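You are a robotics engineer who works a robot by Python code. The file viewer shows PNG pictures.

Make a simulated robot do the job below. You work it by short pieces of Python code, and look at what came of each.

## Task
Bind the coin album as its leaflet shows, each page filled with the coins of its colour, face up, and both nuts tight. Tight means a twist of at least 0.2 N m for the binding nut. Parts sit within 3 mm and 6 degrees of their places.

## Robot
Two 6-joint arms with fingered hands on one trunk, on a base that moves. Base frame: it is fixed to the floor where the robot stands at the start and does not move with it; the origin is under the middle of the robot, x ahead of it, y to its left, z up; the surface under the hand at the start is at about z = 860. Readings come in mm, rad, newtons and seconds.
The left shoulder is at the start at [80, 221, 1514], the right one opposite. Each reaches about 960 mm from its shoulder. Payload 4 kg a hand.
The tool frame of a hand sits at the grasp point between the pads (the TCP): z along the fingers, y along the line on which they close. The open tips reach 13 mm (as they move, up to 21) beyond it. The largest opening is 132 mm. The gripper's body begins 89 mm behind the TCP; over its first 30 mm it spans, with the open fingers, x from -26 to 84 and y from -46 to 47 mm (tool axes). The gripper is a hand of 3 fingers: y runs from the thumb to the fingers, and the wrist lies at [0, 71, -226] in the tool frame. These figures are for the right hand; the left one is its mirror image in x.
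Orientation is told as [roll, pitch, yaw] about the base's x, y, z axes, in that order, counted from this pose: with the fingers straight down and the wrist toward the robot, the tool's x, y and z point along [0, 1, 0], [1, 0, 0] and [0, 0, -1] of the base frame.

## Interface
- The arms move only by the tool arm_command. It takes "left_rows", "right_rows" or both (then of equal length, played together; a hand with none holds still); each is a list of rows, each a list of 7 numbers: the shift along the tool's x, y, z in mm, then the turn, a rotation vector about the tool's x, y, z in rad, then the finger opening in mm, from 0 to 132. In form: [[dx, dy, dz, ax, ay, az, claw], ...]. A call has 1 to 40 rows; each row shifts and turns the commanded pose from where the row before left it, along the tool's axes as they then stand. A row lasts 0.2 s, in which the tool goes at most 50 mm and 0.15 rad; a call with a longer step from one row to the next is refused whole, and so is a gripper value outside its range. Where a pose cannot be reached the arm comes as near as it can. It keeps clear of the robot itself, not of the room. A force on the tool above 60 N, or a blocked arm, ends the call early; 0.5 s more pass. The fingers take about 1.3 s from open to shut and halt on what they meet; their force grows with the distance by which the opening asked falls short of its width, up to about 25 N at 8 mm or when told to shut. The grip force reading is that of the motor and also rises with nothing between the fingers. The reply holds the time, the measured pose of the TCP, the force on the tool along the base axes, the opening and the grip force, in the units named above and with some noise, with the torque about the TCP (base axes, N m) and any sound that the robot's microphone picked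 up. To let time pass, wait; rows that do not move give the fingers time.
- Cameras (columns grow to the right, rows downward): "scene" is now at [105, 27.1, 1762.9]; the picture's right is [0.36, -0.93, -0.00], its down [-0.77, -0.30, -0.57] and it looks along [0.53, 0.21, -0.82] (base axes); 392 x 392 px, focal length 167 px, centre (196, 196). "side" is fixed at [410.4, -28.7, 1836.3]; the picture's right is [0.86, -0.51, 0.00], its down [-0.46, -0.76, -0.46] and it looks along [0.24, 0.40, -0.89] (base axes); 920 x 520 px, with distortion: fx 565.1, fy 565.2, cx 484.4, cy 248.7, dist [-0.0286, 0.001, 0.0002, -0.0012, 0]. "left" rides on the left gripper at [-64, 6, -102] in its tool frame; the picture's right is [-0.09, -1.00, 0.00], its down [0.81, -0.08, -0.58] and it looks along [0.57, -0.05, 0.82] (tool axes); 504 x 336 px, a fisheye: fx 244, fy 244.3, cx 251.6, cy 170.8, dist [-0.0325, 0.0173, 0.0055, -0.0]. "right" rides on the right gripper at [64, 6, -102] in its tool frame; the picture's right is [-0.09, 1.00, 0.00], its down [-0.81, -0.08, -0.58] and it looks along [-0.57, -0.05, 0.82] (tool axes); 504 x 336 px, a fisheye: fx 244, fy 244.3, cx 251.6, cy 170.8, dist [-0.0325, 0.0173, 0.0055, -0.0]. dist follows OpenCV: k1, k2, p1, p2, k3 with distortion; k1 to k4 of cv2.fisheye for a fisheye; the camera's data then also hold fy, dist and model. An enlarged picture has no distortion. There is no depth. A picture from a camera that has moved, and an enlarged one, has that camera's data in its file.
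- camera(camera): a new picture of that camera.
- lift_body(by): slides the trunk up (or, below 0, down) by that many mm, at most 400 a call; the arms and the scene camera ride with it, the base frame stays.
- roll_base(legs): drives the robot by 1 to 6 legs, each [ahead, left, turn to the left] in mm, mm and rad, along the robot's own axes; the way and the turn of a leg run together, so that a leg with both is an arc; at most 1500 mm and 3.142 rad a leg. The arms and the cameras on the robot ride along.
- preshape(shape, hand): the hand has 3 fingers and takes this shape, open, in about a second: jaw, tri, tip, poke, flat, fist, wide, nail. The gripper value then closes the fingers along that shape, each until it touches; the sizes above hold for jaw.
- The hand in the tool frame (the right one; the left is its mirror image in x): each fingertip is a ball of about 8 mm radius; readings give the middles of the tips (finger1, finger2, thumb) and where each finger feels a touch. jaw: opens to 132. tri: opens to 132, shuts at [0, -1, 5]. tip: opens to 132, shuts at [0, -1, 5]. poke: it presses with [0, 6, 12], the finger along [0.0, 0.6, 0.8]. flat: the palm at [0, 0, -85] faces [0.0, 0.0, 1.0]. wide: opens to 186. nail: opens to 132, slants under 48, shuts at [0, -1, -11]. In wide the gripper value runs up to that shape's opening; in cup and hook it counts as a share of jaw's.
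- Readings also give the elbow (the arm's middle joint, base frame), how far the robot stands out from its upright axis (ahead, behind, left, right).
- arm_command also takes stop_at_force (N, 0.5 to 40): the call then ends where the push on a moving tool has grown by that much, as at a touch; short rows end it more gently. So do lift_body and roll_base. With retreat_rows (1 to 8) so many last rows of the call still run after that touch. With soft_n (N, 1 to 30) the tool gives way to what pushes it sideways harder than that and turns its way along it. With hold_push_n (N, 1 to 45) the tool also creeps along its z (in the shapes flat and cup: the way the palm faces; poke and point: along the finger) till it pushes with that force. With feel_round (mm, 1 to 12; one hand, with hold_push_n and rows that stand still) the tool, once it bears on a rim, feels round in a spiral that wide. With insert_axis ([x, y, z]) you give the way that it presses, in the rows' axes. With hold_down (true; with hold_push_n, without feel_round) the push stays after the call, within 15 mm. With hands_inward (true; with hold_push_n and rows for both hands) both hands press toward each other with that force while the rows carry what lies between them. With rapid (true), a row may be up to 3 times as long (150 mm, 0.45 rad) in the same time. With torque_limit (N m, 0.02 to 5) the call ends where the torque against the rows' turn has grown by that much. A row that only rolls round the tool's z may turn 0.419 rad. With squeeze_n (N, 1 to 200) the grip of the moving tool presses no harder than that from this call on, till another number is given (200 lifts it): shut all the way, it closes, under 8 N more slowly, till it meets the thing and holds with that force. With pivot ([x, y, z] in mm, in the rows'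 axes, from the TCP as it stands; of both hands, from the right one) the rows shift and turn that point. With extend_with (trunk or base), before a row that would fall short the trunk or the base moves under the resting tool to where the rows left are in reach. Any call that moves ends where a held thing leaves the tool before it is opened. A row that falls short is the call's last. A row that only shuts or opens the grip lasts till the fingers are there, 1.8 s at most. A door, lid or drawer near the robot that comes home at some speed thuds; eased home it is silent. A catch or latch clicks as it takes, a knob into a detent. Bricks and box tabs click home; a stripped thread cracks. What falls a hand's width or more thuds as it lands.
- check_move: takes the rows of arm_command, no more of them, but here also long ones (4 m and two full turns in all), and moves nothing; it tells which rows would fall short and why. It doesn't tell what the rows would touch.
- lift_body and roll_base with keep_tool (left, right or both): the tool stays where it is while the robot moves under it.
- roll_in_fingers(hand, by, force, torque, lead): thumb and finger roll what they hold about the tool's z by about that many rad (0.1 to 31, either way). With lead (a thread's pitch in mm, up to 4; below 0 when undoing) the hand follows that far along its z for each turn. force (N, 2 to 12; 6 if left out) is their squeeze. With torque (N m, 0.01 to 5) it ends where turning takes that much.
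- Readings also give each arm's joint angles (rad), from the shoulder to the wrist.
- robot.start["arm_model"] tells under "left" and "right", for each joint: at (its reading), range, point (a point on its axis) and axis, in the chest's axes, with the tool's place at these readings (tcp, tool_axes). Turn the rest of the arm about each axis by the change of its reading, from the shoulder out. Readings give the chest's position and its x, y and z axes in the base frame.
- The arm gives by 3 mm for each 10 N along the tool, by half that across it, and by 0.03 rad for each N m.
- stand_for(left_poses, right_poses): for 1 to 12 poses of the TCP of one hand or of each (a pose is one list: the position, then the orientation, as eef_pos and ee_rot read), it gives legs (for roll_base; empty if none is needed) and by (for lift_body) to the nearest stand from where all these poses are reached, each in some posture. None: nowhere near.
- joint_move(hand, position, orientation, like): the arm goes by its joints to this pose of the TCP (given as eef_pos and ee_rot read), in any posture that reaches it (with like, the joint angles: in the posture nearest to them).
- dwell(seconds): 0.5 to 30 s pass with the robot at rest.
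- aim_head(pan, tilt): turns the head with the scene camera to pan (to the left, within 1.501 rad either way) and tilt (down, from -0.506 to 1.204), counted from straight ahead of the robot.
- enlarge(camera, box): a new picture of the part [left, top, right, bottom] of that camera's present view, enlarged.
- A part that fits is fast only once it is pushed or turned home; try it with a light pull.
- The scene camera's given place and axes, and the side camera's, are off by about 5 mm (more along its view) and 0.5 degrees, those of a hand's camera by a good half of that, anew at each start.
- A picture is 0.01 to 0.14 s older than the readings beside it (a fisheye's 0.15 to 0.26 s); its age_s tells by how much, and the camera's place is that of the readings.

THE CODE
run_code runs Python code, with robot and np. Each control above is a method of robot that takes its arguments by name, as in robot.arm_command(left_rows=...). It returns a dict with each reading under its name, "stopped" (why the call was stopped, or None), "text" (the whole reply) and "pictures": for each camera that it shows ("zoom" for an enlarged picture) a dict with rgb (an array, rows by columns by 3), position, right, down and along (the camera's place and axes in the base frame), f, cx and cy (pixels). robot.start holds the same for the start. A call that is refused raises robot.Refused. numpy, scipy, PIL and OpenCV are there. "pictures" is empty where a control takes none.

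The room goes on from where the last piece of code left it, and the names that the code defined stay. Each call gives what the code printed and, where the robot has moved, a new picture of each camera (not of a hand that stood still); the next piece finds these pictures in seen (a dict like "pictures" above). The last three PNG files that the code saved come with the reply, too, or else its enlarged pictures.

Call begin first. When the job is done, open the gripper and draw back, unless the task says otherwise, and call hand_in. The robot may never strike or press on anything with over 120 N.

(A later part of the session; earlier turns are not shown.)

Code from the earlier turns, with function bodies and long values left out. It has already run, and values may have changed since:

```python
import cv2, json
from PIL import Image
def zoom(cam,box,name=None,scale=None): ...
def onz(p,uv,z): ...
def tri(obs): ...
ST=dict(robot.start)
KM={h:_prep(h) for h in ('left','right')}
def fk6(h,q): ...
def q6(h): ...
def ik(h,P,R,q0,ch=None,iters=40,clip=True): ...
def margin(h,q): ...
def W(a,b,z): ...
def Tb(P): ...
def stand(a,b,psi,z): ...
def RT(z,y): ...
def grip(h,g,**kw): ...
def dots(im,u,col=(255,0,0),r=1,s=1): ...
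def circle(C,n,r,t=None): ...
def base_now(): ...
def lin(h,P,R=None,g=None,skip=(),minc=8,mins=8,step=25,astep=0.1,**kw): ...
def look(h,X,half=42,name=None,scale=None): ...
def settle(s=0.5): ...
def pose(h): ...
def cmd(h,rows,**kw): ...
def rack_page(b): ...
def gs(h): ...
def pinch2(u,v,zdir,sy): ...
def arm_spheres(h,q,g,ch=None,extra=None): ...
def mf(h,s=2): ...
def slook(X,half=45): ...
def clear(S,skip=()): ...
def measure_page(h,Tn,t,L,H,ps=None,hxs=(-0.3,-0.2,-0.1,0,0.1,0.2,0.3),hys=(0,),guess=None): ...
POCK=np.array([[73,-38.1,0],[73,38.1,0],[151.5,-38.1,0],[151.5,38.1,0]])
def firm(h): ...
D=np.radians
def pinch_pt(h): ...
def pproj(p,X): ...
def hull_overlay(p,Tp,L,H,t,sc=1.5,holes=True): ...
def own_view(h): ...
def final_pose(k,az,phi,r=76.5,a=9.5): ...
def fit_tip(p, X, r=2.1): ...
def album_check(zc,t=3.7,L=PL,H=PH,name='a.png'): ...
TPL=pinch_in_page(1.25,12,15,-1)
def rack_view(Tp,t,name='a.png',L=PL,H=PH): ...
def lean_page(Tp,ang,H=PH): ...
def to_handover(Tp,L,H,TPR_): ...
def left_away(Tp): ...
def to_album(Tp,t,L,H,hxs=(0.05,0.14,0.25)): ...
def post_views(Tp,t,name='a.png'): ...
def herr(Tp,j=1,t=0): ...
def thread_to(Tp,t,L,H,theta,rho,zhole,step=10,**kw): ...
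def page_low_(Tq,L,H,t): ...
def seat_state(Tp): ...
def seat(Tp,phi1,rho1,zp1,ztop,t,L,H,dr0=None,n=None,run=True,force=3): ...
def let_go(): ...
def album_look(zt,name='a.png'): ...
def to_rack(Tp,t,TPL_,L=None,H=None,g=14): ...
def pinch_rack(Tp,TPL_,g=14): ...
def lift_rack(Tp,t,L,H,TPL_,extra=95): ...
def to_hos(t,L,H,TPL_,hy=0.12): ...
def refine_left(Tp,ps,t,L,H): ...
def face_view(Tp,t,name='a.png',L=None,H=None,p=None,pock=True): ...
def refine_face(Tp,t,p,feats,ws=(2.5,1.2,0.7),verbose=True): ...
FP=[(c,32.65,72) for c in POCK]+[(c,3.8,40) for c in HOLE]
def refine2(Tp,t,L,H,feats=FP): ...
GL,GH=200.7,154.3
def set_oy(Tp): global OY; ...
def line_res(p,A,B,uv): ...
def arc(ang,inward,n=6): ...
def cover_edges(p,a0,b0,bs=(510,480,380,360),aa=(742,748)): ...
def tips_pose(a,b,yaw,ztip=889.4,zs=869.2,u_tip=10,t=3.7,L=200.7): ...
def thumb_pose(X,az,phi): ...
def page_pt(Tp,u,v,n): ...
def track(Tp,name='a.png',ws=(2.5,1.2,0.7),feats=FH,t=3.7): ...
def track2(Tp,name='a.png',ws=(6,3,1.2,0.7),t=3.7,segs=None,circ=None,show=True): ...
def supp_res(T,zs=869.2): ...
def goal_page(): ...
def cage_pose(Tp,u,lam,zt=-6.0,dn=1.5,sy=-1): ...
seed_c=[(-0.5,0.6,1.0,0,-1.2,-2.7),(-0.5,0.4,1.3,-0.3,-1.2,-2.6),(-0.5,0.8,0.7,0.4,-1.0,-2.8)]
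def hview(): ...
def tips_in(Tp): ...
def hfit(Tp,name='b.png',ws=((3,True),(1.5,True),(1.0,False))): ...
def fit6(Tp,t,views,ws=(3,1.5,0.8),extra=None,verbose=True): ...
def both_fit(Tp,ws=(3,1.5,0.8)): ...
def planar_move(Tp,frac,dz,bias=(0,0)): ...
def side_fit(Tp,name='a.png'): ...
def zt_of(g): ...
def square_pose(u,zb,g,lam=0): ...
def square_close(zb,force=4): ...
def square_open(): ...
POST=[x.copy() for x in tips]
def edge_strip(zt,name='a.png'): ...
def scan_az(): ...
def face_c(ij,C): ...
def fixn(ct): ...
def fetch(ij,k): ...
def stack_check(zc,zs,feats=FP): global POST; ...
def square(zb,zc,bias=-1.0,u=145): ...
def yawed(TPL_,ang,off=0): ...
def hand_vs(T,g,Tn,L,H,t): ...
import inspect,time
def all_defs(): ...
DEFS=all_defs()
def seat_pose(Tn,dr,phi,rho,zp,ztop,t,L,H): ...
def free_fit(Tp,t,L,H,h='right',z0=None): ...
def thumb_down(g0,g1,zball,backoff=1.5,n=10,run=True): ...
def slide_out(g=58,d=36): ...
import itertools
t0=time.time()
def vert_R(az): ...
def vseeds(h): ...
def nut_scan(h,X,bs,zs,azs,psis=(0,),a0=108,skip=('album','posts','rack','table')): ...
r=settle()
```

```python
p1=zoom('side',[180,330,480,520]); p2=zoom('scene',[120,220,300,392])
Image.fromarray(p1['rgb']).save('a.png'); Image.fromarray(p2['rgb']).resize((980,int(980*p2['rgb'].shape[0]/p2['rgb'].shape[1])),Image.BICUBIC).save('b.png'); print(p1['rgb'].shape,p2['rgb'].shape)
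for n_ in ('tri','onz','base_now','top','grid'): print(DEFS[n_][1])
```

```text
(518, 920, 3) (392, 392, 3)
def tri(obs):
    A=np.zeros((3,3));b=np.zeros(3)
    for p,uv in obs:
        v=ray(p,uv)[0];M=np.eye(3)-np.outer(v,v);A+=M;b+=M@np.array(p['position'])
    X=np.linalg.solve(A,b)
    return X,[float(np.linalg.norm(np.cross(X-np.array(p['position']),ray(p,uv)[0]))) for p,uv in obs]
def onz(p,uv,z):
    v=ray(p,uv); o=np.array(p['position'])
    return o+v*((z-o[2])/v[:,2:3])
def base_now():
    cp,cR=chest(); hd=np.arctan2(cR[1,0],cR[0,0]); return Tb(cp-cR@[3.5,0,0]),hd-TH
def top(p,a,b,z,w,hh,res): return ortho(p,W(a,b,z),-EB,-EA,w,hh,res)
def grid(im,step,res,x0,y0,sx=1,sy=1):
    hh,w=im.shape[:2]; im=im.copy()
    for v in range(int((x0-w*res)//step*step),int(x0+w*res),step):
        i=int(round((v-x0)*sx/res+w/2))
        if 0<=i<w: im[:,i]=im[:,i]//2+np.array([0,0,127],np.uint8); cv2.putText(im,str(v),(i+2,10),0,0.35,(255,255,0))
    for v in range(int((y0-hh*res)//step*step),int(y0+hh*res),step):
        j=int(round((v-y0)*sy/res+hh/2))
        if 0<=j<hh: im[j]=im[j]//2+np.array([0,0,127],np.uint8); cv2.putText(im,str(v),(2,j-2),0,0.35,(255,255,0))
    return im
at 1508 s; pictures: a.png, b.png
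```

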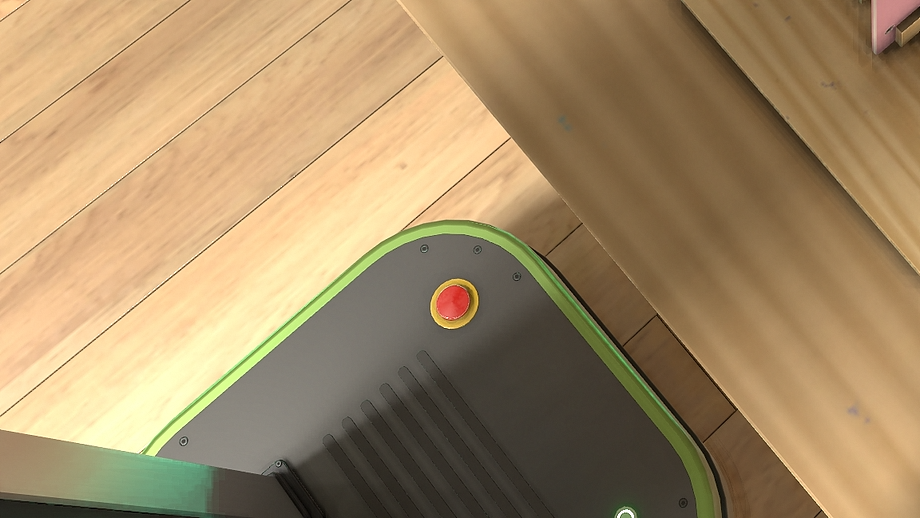

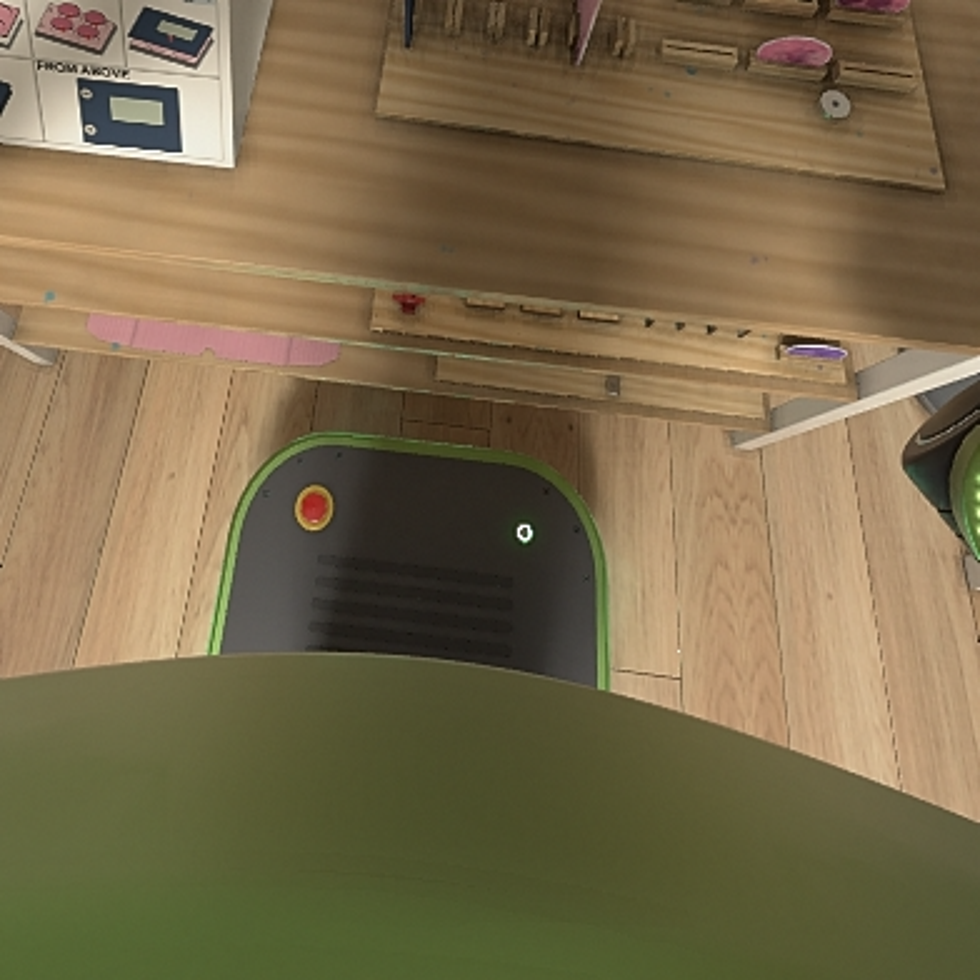

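```python
X,e=tri([(p1,np.array([[456,304.]])),(p2,np.array([[314/2.5,507/2.5]]))]); print(Tb(X),e)
X,e=tri([(p1,np.array([[625,515.]])),(p2,np.array([[524/2.5,532/2.5]]))]); print(Tb(X),e); zb_=X[2]
bp=base_now()[0]
print((Tb(onz(p1,np.array([[142,453],[260,345],[370,250],[410,228],[450,220],[500,228],[540,258],[620,355],[700,450],[722,510.]]),zb_))-bp)[:,:2].round(0).tolist())
print((Tb(onz(p2,np.array([[210,650],[228,530],[260,470],[330,433],[500,450],[570,482],[603,550],[610,685.]])/2.5,zb_))-bp)[:,:2].round(0).tolist())
print((Tb(onz(p1,np.array([[560,268],[630,350],[705,445.]]),zb_-120))-bp)[:,:2].round(0).tolist())
```

```text
[256.804 351.734 235.591] [1.7579142209417589, 1.7579142209418603]
[257.357  81.262 252.352] [0.6796163637350449, 0.6796163637350868]
[[-149.0, 234.0], [-13.0, 238.0], [119.0, 238.0], [161.0, 228.0], [195.0, 206.0], [227.0, 164.0], [238.0, 111.0], [237.0, -17.0], [238.0, -137.0], [218.0, -191.0]]
[[-3.0, 240.0], [116.0, 245.0], [184.0, 217.0], [235.0, 132.0], [238.0, -95.0], [211.0, -188.0], [142.0, -229.0], [12.0, -235.0]]
[[244.0, 122.0], [244.0, 3.0], [241.0, -122.0]]
at 1508 s; pictures: none, as the robot has not moved
```

```python
def a_for(psi): return 108-115*(abs(np.cos(psi))+abs(np.sin(psi))-1)
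def vsol(h,X,az,ch,q0=None):
    R=vert_R(az); best=None
    for s in ([q0] if q0 is not None else [(s1,0.7,0.7,r_,-0.9,w6) for s1 in ((0.6,) if h=='right' else (0.6,)) for r_,w6 in((0.4,2.5),(-0.4,-2.5))]):
        q,e=ik(h,X,R,s,ch,iters=30)
        if e<2e-3:
            c=clear(arm_spheres(h,q,30,ch),('album','posts','rack','table')); sc=min(c[0]/100,margin(h,q))
            if best is None or sc>best[0]: best=(round(sc,3),c,round(margin(h,q),2),q)
    return best
t0=time.time(); out=[]
for psi in(0.5,0.8,1.1):
  for b_ in(300,400,500,600,700):
    for z_ in(1400,1450,1500,1550):
        ch=stand(a_for(psi),b_,psi,z_)
        for az in(120,150,210,240):
            s=vsol('right',W(869,516,898),az,ch)
            if s: out.append((s[0],s[1],s[2],psi,b_,z_,az,s[3].round(2)))
out.sort(key=lambda c:-c[0]); [print(r) for r in out[:20]]; print(time.time()-t0)
```

```text
(0.328, (33.7, 'leaflet'), 0.33, 0.8, 700, 1550, 240, array([ 1.06,  0.76,  0.36,  0.78, -1.07,  1.46]))
(0.311, (32.6, 'leaflet'), 0.31, 1.1, 300, 1550, 150, array([ 0.59,  0.77,  0.35, -0.79, -0.89, -1.66]))
(0.29, (37.6, 'leaflet'), 0.29, 0.8, 400, 1550, 240, array([ 0.54,  0.78,  0.33,  0.75, -0.72,  1.88]))
(0.278, (27.8, 'leaflet'), 0.28, 0.8, 300, 1500, 240, array([ 0.38,  0.87,  0.32,  0.63, -0.69,  2.12]))
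(0.269, (26.9, 'leaflet'), 0.38, 1.1, 700, 1550, 240, array([ 1.49,  0.71,  0.46,  0.75, -1.18,  1.41]))
(0.233, (34.9, 'leaflet'), 0.23, 1.1, 300, 1500, 120, array([ 0.58,  0.89,  0.27, -0.74, -1.26, -1.3 ]))
(0.217, (21.7, 'leaflet'), 0.48, 1.1, 400, 1550, 120, array([ 0.73,  0.68,  0.51, -0.76, -1.19, -1.43]))
(0.205, (20.5, 'leaflet'), 0.4, 0.5, 600, 1550, 150, array([ 0.31,  0.72,  0.44, -0.69, -0.72, -2.  ]))
(0.156, (42.8, 'leaflet'), 0.16, 0.5, 500, 1550, 210, array([ 0.26,  0.84,  0.19,  0.48, -0.4 ,  2.47]))
(0.116, (11.6, 'leaflet'), 0.58, 1.1, 300, 1550, 240, array([ 0.77,  0.63,  0.61,  0.63, -0.79,  2.07]))
(0.111, (11.1, 'leaflet'), 0.51, 0.5, 700, 1550, 210, array([ 0.61,  0.67,  0.54,  0.62, -0.72,  2.13]))
(0.104, (14.8, 'leaflet'), 0.1, 0.5, 400, 1500, 210, array([ 0.1 ,  0.85,  0.34,  0.17, -0.51,  2.9 ]))
(0.094, (9.4, 'leaflet'), 0.56, 0.8, 600, 1550, 120, array([ 0.67,  0.64,  0.6 , -0.75, -1.07, -1.65]))
(0.085, (8.5, 'leaflet'), 0.54, 0.5, 600, 1550, 210, array([ 0.44,  0.65,  0.57,  0.49, -0.64,  2.37]))
(0.072, (7.2, 'leaflet'), 0.55, 0.5, 700, 1550, 150, array([ 0.49,  0.64,  0.59, -0.55, -0.68, -2.27]))
(0.066, (6.6, 'leaflet'), 0.59, 0.8, 500, 1550, 240, array([ 0.71,  0.62,  0.63,  0.71, -0.93,  1.84]))
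(0.062, (6.2, 'leaflet'), 0.6, 0.8, 600, 1550, 240, array([ 0.89,  0.62,  0.63,  0.73, -1.05,  1.69]))
(0.057, (5.7, 'leaflet'), 0.22, 0.8, 400, 1550, 210, array([ 0.48,  0.62,  0.62,  0.24, -0.57,  2.78]))
(0.047, (4.7, 'leaflet'), 0.61, 0.8, 700, 1550, 120, array([ 0.85,  0.61,  0.65, -0.72, -0.97, -1.81]))
(0.025, (2.5, 'leaflet'), 0.46, 0.5, 600, 1500, 120, array([ 0.28,  0.77,  0.5 , -0.74, -1.15, -1.6 ]))
7.604542255401611
at 1508 s; pictures: none, as the robot has not moved
```

```python
t,L,H=3.7,GL,GH; ZT=873.9; Tp=rack_page(98.5)
to_rack(Tp,t,TPL,L,H); gs('left')
p=slook(Tp[0]+Tp[1]@[L/2,0,0],62); Image.fromarray(hull_overlay(p,Tp,L,H,t)).save('b.png')
```

```text
trunk [  59.9  229.5 1321.9] None
[-0.998 -0.177  2.17  -0.353 -0.705  2.113] 0.39522059903861395 (21.1, 'rack')
path clearances [68, 49, 46, 46, 66, 54, 43, 54, 24]
((21.1, 'rack'), 148.8, 0.21)
((58.2, 'coins'), 182.9, 0.43)
w 14.6 g 0.1 tips [[-12.1, 15.4, 4.9], [12.3, 15.9, 5.3], [-0.4, -16.3, 4.1]] touch None F [-0.4, -0.3, 0.3]
at 1520 s; pictures: scene, right, left, side, a.png, b.png
```

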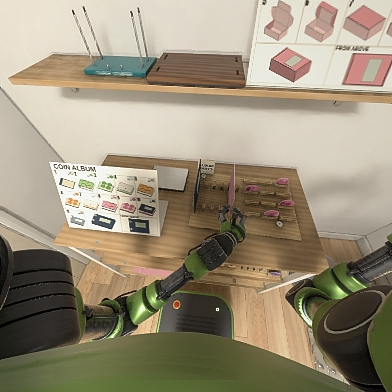

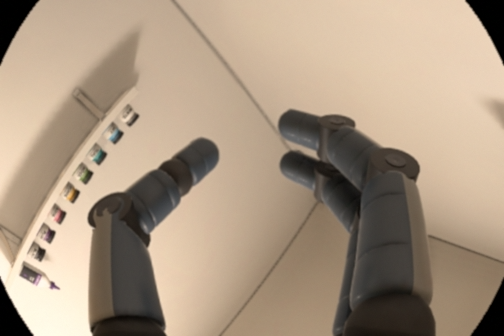

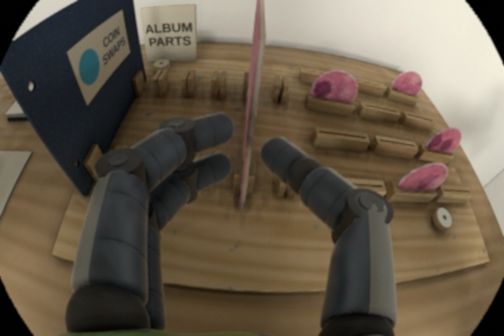

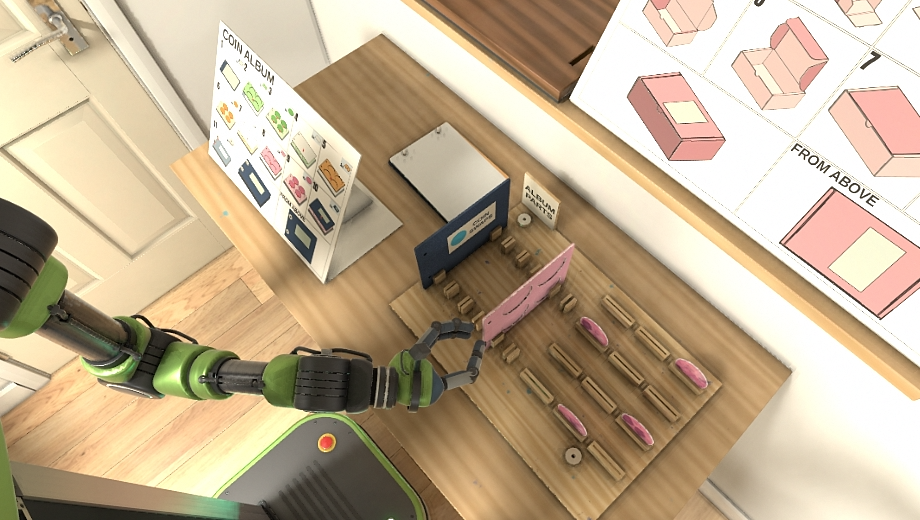

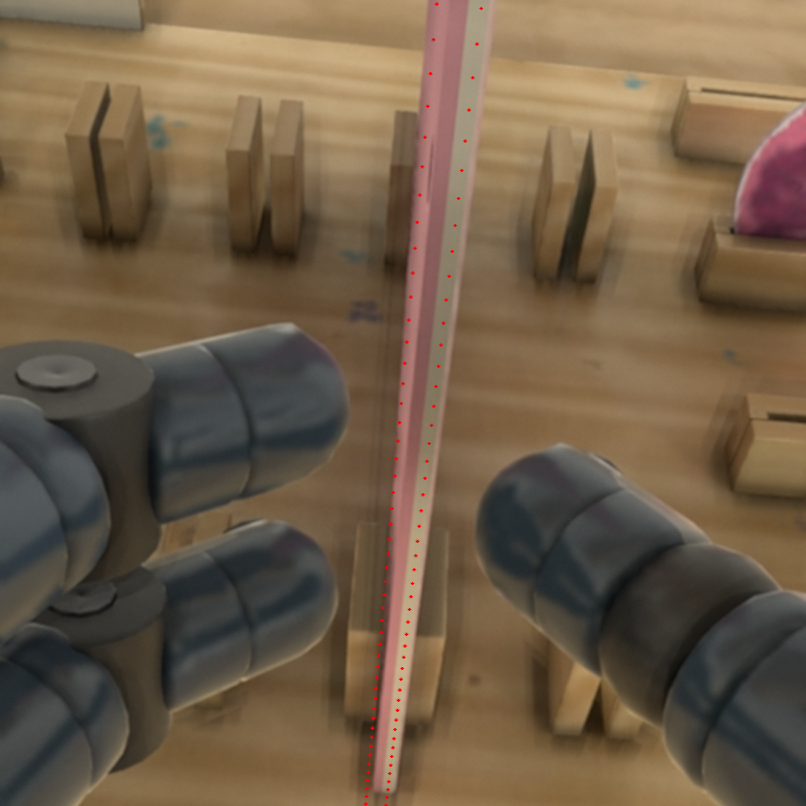

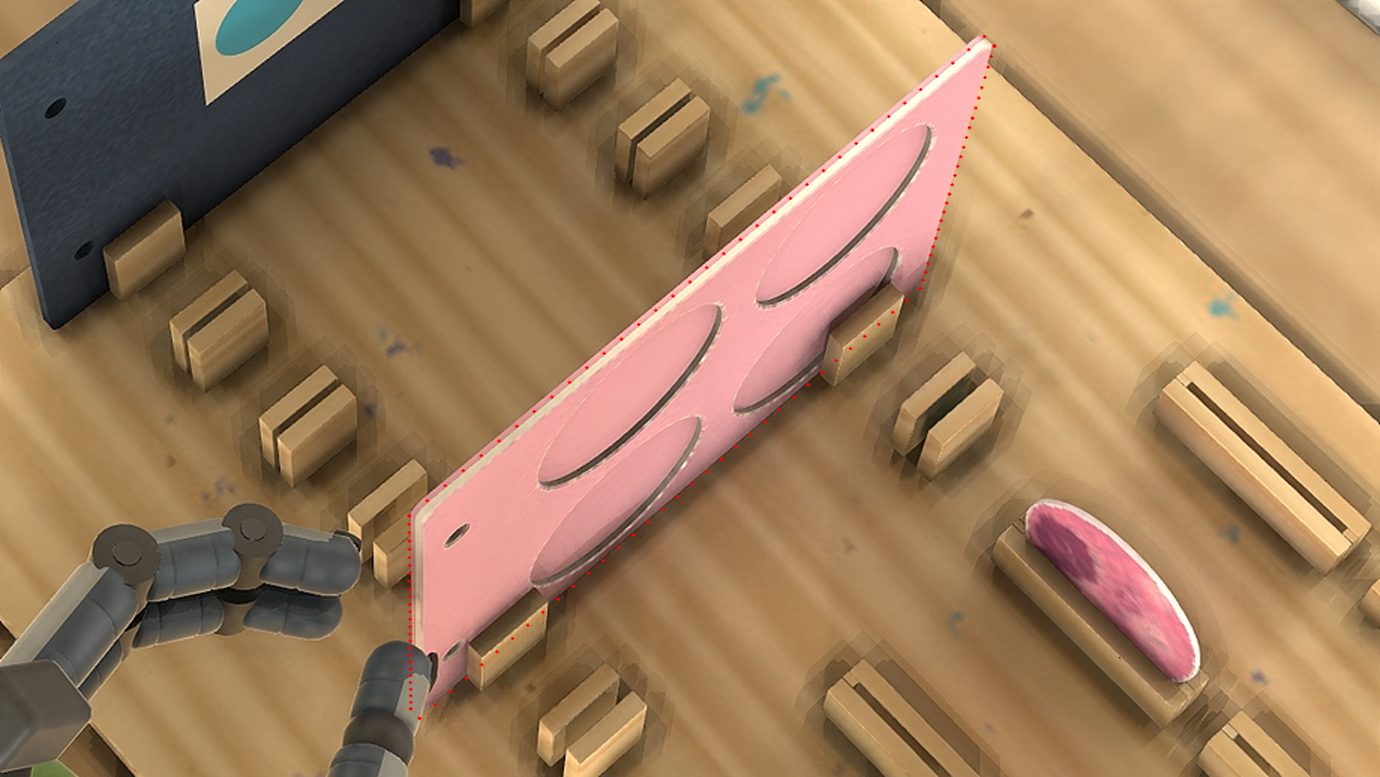

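```python
Tp=(Tp[0]+W(0,-0.7,0),Tp[1]); TPL2=(TPL[0]+[3,0,0],TPL[1])
pinch_rack(Tp,TPL2); F0=mf('left',2); print(F0)
Tp1=lift_rack(Tp,t,L,H,TPL2,extra=80); print(mf('left',3), margin('left',q6('left')))
```

```text
w 14.6 g 0.1 tips [[-12.1, 15.4, 4.9], [12.3, 15.9, 5.3], [-0.4, -16.3, 4.1]] touch None F [0.1, -0.3, 0.2]
pinch in page [14.81  14.864 -0.715]
w 1.6 g 24.6 tips [[-11.7, 7.8, 4.3], [11.6, 8.6, 5.1], [0.1, -7.4, 3.4]] touch [[-12.3, 3.0, 4.1], [11.1, 3.5, 5.2], [0.5, 0.0, 3.2]] F [-0.7, 0.1, 0.2]
[0.38  0.353 0.03 ]
w 1.6 g 25.1 tips [[-11.7, 7.8, 4.3], [12.4, 7.0, 5.4], [0.1, -7.4, 3.4]] touch [[-11.8, 3.4, 3.9], [11.1, 2.1, 4.3], [0.1, -0.5, 3.2]] F [-0.4, 0.5, -0.6]
None [  59.5  226.6 1399.2]
((164.3, 'coins'), 190.9, 0.29)
w 1.2 g 24.6 tips [[-11.7, 7.8, 4.3], [12.4, 7.0, 5.4], [0.1, -7.4, 3.4]] touch [[-12.4, 3.4, 5.0], [10.8, 2.1, 4.4], [0.1, -2.3, 3.1]] F [-1.0, 0.5, -0.4]
inliers 42 pinch in page [16.6 11.7  0. ] turn (tool xyz) [0.213 0.071 0.009]
[1078.7 1232.4 1219.4 1065.7]
[-0.062 -0.088 -0.72 ] 0.27763000000000027
at 1541 s; pictures: scene, right, left, side, a.png
```

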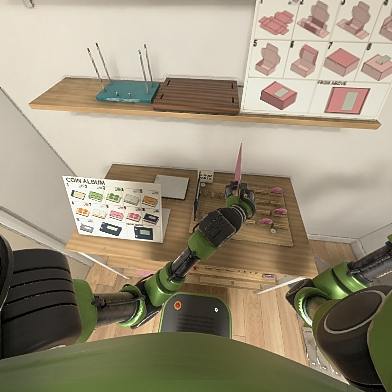

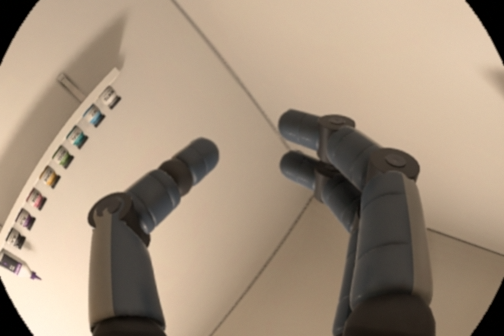

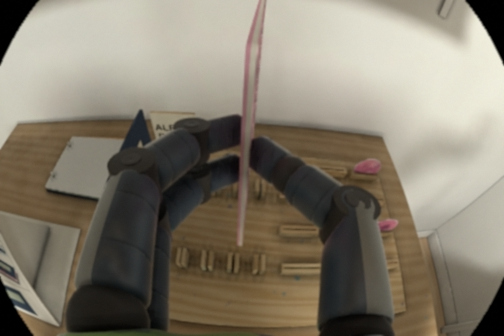

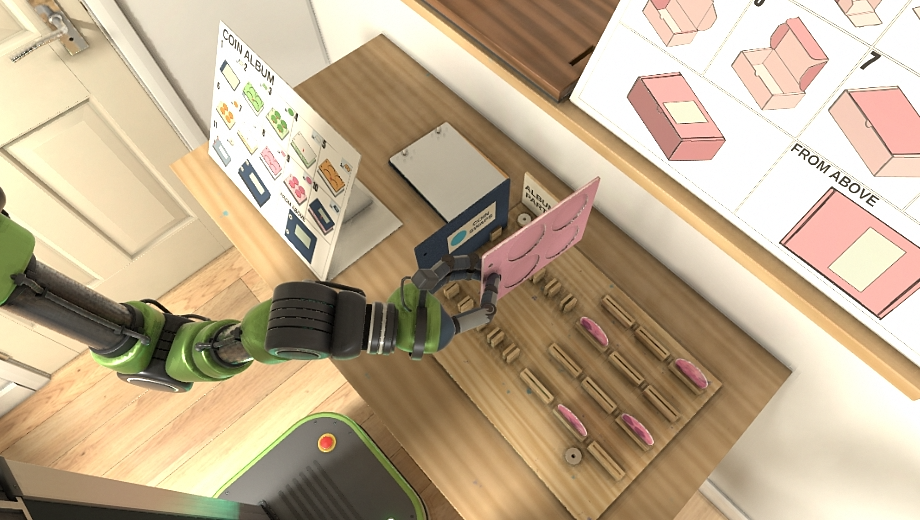

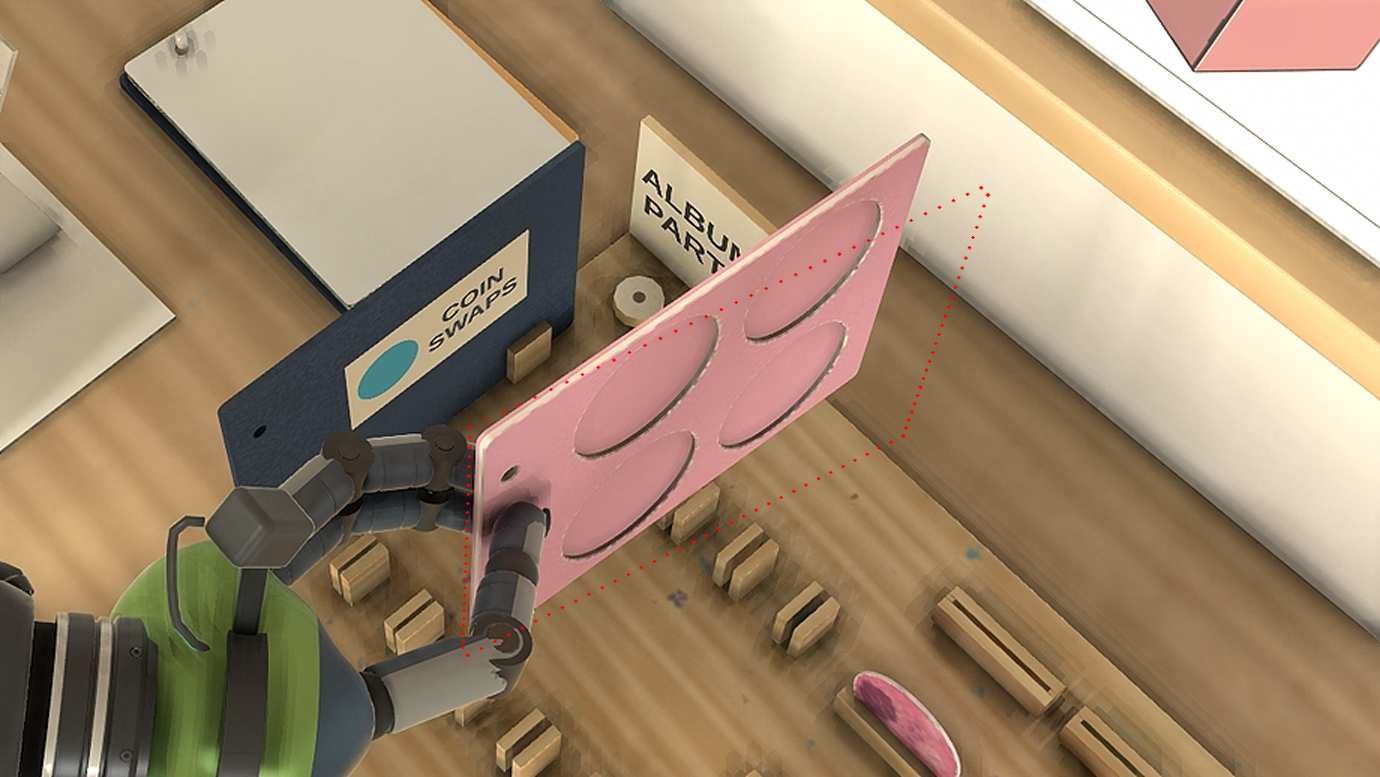

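```python
Tp1,ps=measure_page('left',TPL2,t,L,H,hxs=(-0.04,0,0.03,0.06,0.09,0.12),hys=(0.02,0.05,0.08,0.11,0.14)); Image.fromarray(hull_overlay(ps[0],Tp1,L,H,t)).save('a.png')
```

```text
inliers 80 pinch in page [18.7 11.8 -0.1] turn (tool xyz) [ 0.057  0.047 -0.013]
at 1541 s; pictures: a.png
```

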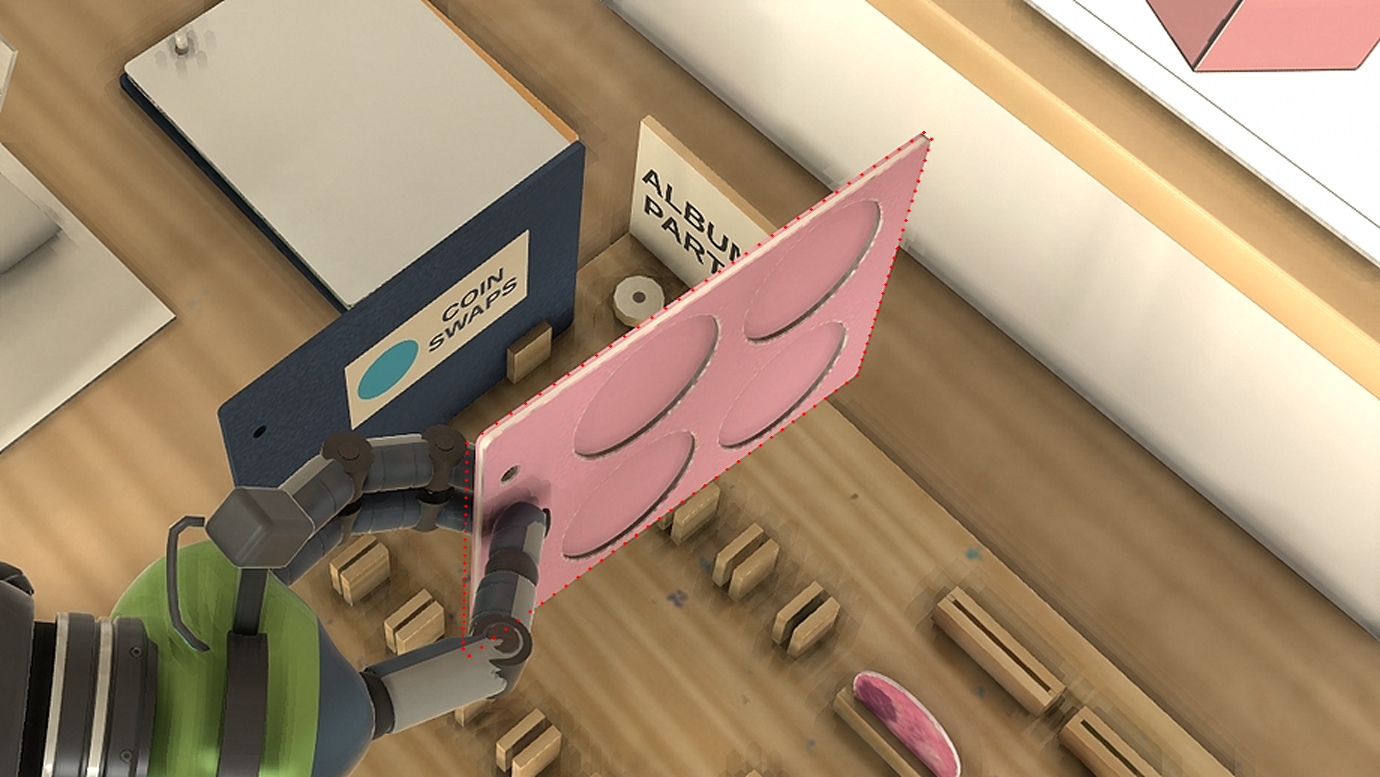

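```python
Tp,ps=to_hos(t,L,H,TPL2,hy=0.07); Tp=refine_left(Tp,ps,t,L,H); Tp=refine_face(Tp,t,ps[0],FP); print(((pinch_pt('left')-Tp[0])@Tp[1]).round(1))
im=hull_overlay(ps[0],Tp,L,H,t); Image.fromarray(im).save('b.png'); Image.fromarray(hull_overlay(own_view('left'),Tp,L,H,t)).save('a.png')
```

```text
(23.5, 'rack')
path clearances [28, 42, 52, 62, 64, 65]
((23.5, 'rack'), 186.3, 0.28)
w 1.4 g 25.2 tips [[-11.7, 7.8, 4.3], [12.4, 7.0, 5.4], [-0.2, -7.7, 2.7]] touch [[-12.5, 2.1, 3.4], [10.5, 2.7, 4.9], [0.1, -2.1, 3.1]] F [0.2, 0.0, -1.1]
inliers 100 pinch in page [15.1 15.5 -0.1] turn (tool xyz) [ 0.029  0.073 -0.022]
hull inliers [(101, 143), (105, 135)]
pinch in page [14.9 16.5  0.2] moved 2.5
face inliers 160 / 368 holes [[569.2, 73.7, 1174.7], [621.8, 95.9, 1244.3]]
[14.8 15.8  0.2]
at 1545 s; pictures: scene, left, side, b.png, a.png
```

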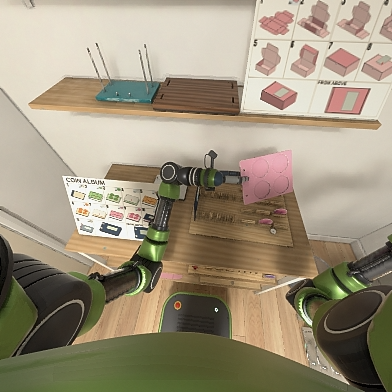

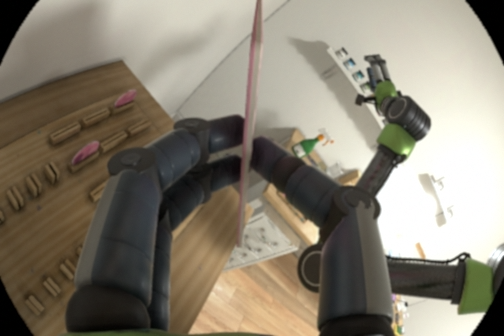

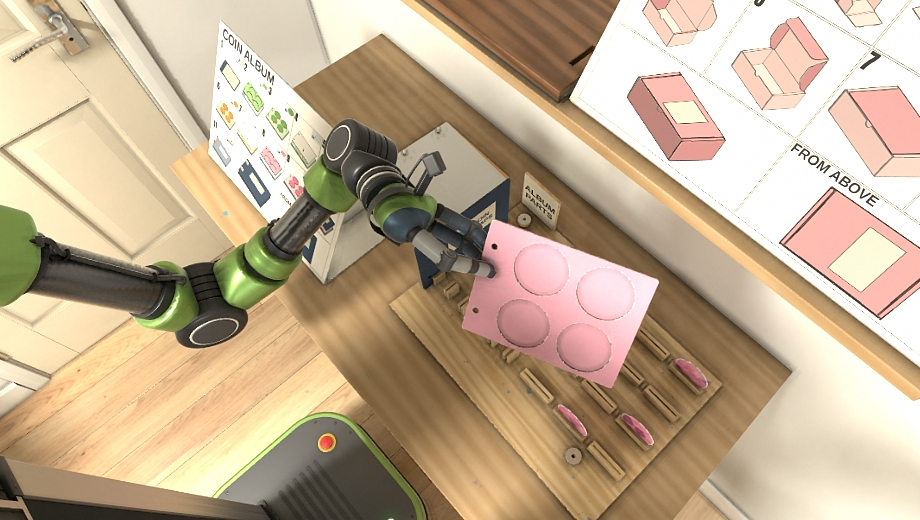

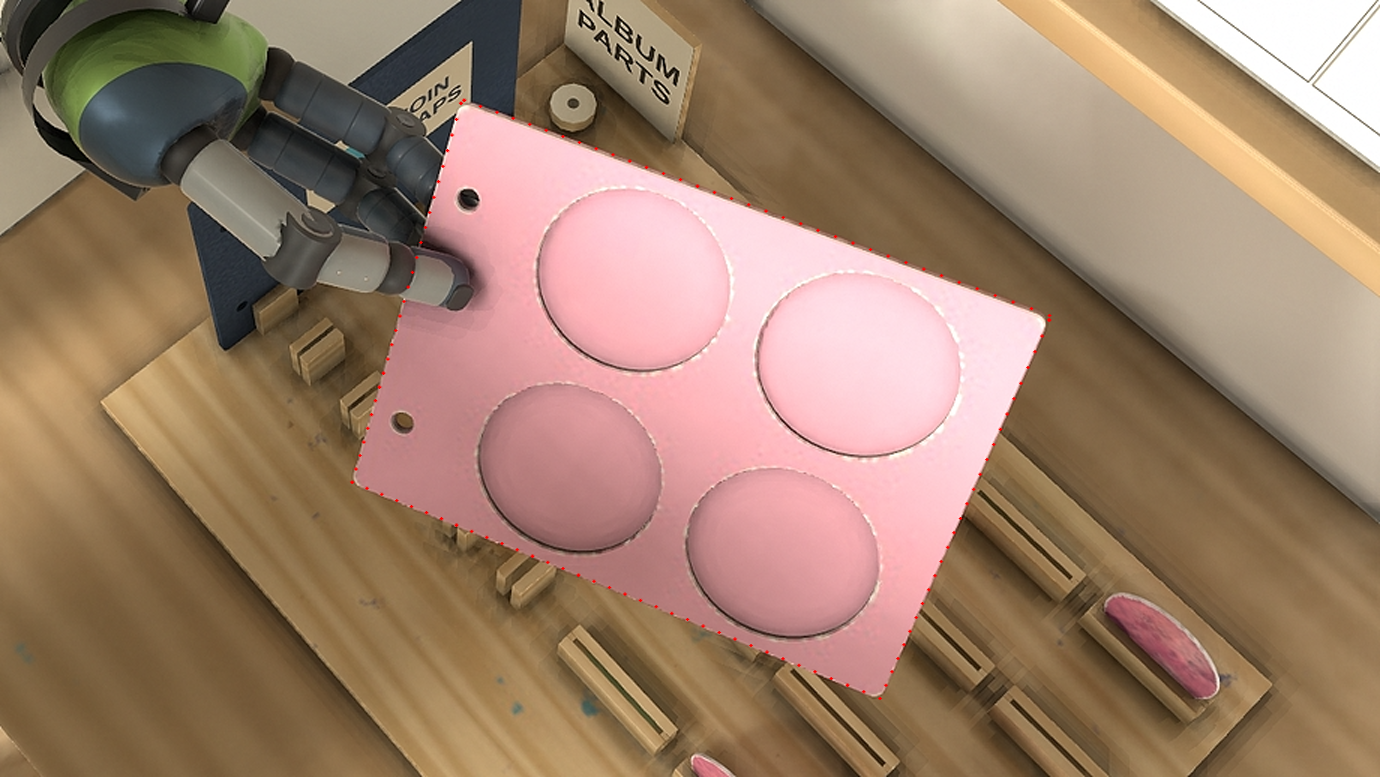

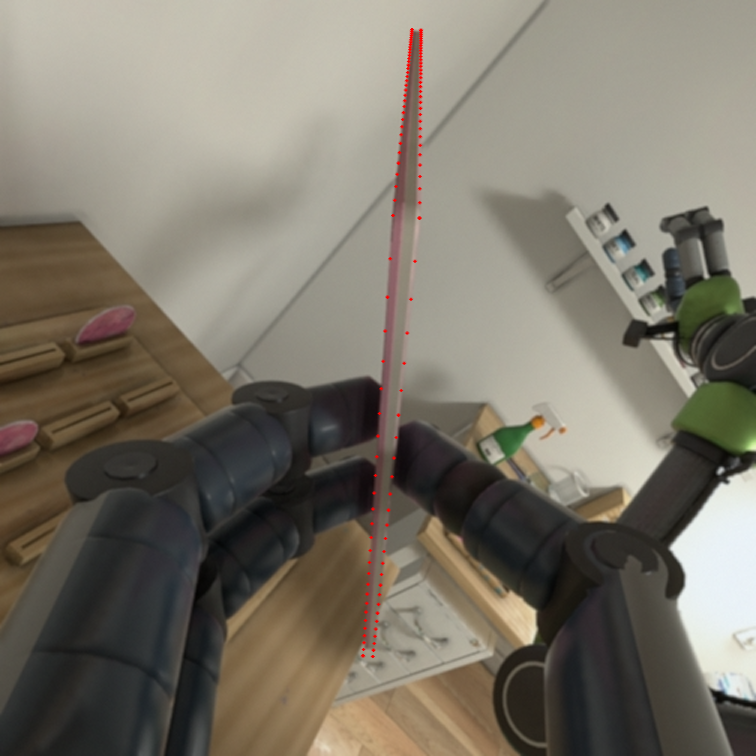

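```python
TPR2=pinch2(108.5,-63.0,(-0.469,0.883),1)
def margins(Tp,h='right'):
    P,R=pose(h); o=[]
    for tp in ST[h+'_fingertips'][:2]:
        c=(P+R@np.array(tp)-Tp[0])@Tp[1]; o.append((c[:2].round(1).tolist(),'edge',round(c[1]+GH/2,1),'rim',round(min(np.linalg.norm(c[:2]-k[:2]) for k in POCK)-32.65,1)))
    print(o)
T=to_handover(Tp,L,H,TPR2); p=look('right',Tp[0]+Tp[1]@[TPR2[0][0],-H/2,0],100); Image.fromarray(hull_overlay(p,Tp,L,H,t)).save('a.png')
```

```text
[ 0.676 -0.107  1.753  1.677 -1.442 -1.88 ] 0.5646844997125327
path clearances [160, 118, 41, 27]
((27.2, 'held'), 150.2, 0.25)
((89.9, 'coins'), 124.8, 0.59)
at 1553 s; pictures: scene, right, side, a.png
```

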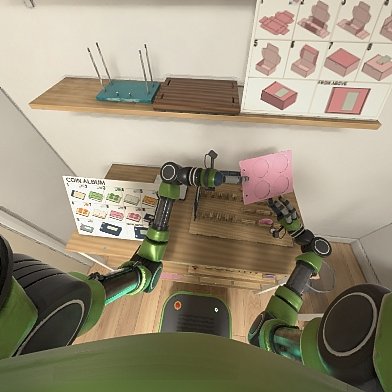

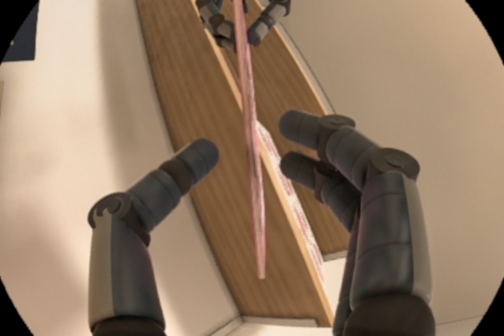

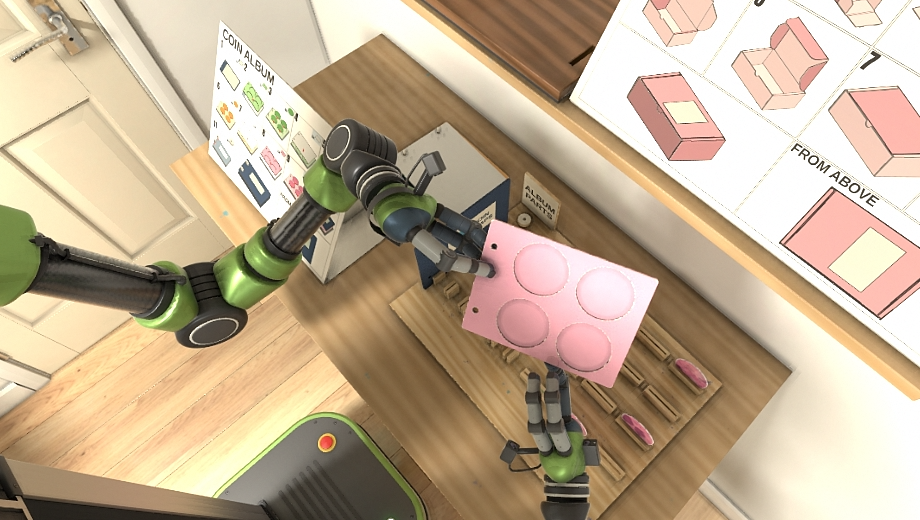

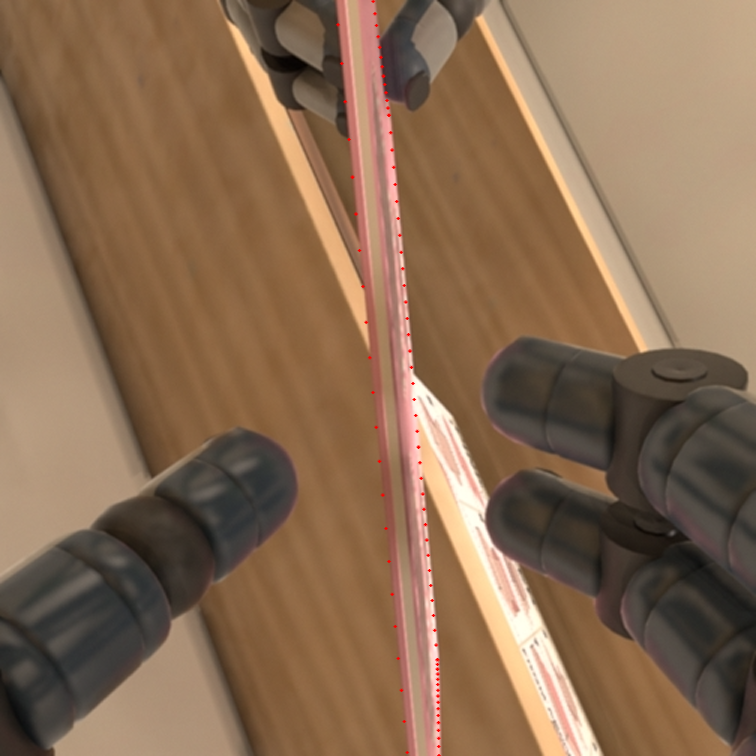

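```python
print(lin('right',*T,skip=('held',),step=8,stop_at_force=2)); settle(); margins(Tp); grip('right',0); settle(); gs('right'); gs('left'); margins(Tp)
P,R=pose('right'); p=slook(P,45); im=cv2.resize(p['rgb'],None,fx=1.5,fy=1.5,interpolation=cv2.INTER_CUBIC)
for tp in ST['right_fingertips'][:2]: dots(im,pproj(p,(P+R@np.array(tp))[None]),(0,255,0),s=1.5)
for k in POCK: dots(im,pproj(p,circle(Tp[0]+Tp[1]@(k+[0,0,t/2]),Tp[1][:,2],32.65)),s=1.5)
Image.fromarray(im).save('a.png')
```

```text
((105.9, 'coins'), 99.2, 0.66)
[([97.0, -68.8], 'edge', np.float64(8.3), 'rim', np.float64(6.3)), ([118.1, -56.2], 'edge', np.float64(21.0), 'rim', np.float64(5.3))]
w 1.0 g 25.5 tips [[11.7, 9.0, 4.9], [-12.5, 7.5, 5.7], [0.1, -6.0, 2.8]] touch [[11.3, 3.9, 4.3], [-11.6, 2.6, 4.4], [0.3, -0.3, 2.0]] F [-0.6, 1.0, 0.6]
w 1.4 g 24.7 tips [[-11.7, 7.8, 4.3], [12.4, 7.0, 5.4], [-0.2, -7.7, 2.7]] touch [[-11.6, 1.6, 3.9], [10.6, 1.7, 5.0], [0.2, -2.7, 3.2]] F [0.1, -1.5, -1.1]
[([97.0, -67.9], 'edge', np.float64(9.2), 'rim', np.float64(5.6)), ([118.0, -55.9], 'edge', np.float64(21.2), 'rim', np.float64(5.3))]
at 1558 s; pictures: scene, right, side, a.png
```

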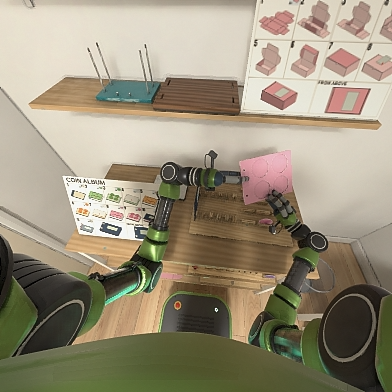

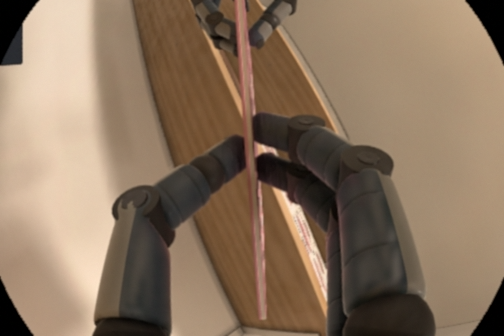

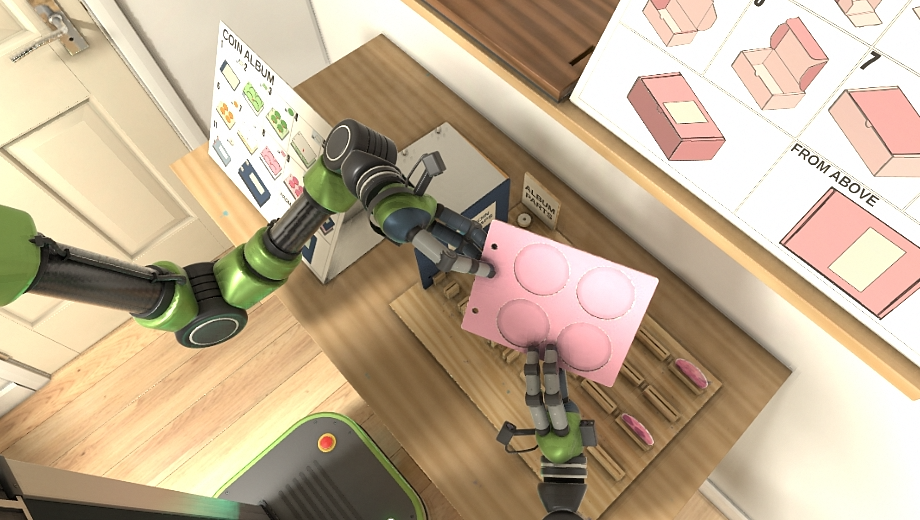

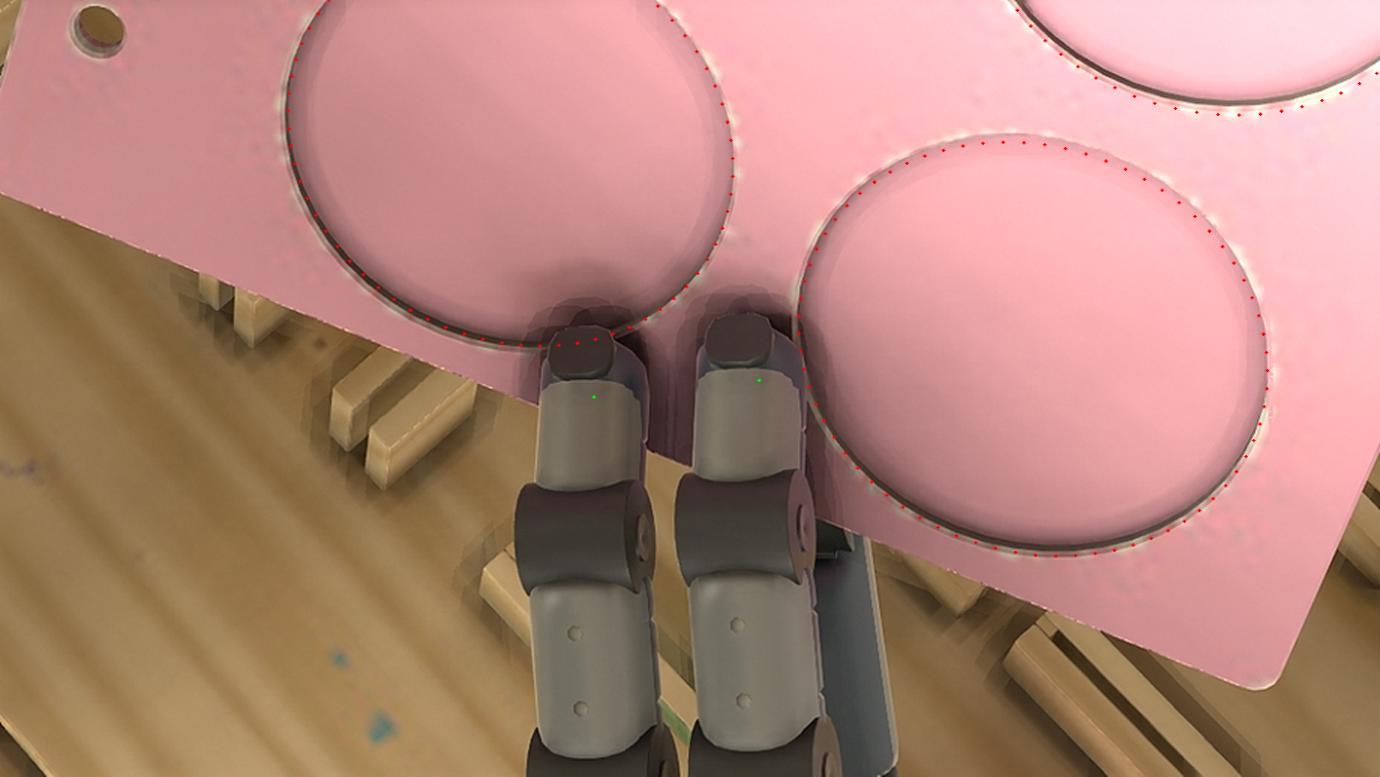

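```python
assert firm('right')
cmd('left',[[0,0,0,0,0,0,g] for g in (6,6,10,14,18,24,30,36,44,52,60,60)]); settle(); gs('left'); gs('right'); assert firm('right')
left_away(Tp)
Tp,ps=measure_page('right',TPR2,t,L,H,hxs=(0,0.04,0.08,0.12,0.16,0.2)); Tp,ps=refine2(Tp,t,L,H); margins(Tp)
Image.fromarray(hull_overlay(ps[1],Tp,L,H,t)).save('a.png')
```

```text
w 59.9 g 0.1 tips [[-12.5, 38.0, 5.1], [12.1, 37.7, 4.1], [-0.5, -39.0, 4.2]] touch None F [-0.1, 0.5, 0.3]
w 0.1 g 25.1 tips [[11.7, 9.0, 4.9], [-11.5, 6.5, 4.9], [0.1, -6.8, 2.8]] touch [[12.2, 3.8, 4.6], [-10.9, 2.0, 3.9], [0.0, -0.2, 3.2]] F [0.4, 0.1, -0.2]
((50.0, 'leaflet'), 113.1, 0.49)
path clearances [39, 47, 50]
((32.1, 'held'), 148.4, 0.31)
w 0.0 g 24.8 tips [[12.7, 8.9, 4.1], [-11.5, 6.5, 4.9], [0.0, -6.7, 4.6]] touch [[11.5, 2.9, 3.4], [-10.6, 1.3, 4.5], [0.9, -2.2, 3.9]] F [0.6, 0.1, 0.5]
inliers 109 pinch in page [109.2 -63.9  -0.1] turn (tool xyz) [0.114 0.007 0.071]
hull inliers [(64, 64), (110, 128)]
pinch in page [109.4 -63.4   0.3] turn [0.106 0.003 0.066] holes [[569.6, 75.8, 1173.4], [629.8, 101.6, 1235.2]]
face inliers 242 / 276 holes [[569.7, 75.6, 1173.5], [629.8, 101.7, 1235.2]]
[([97.7, -70.6], 'edge', np.float64(6.5), 'rim', np.float64(8.2)), ([118.8, -58.6], 'edge', np.float64(18.6), 'rim', np.float64(5.9))]
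at 1571 s; pictures: scene, left, side, a.png
```

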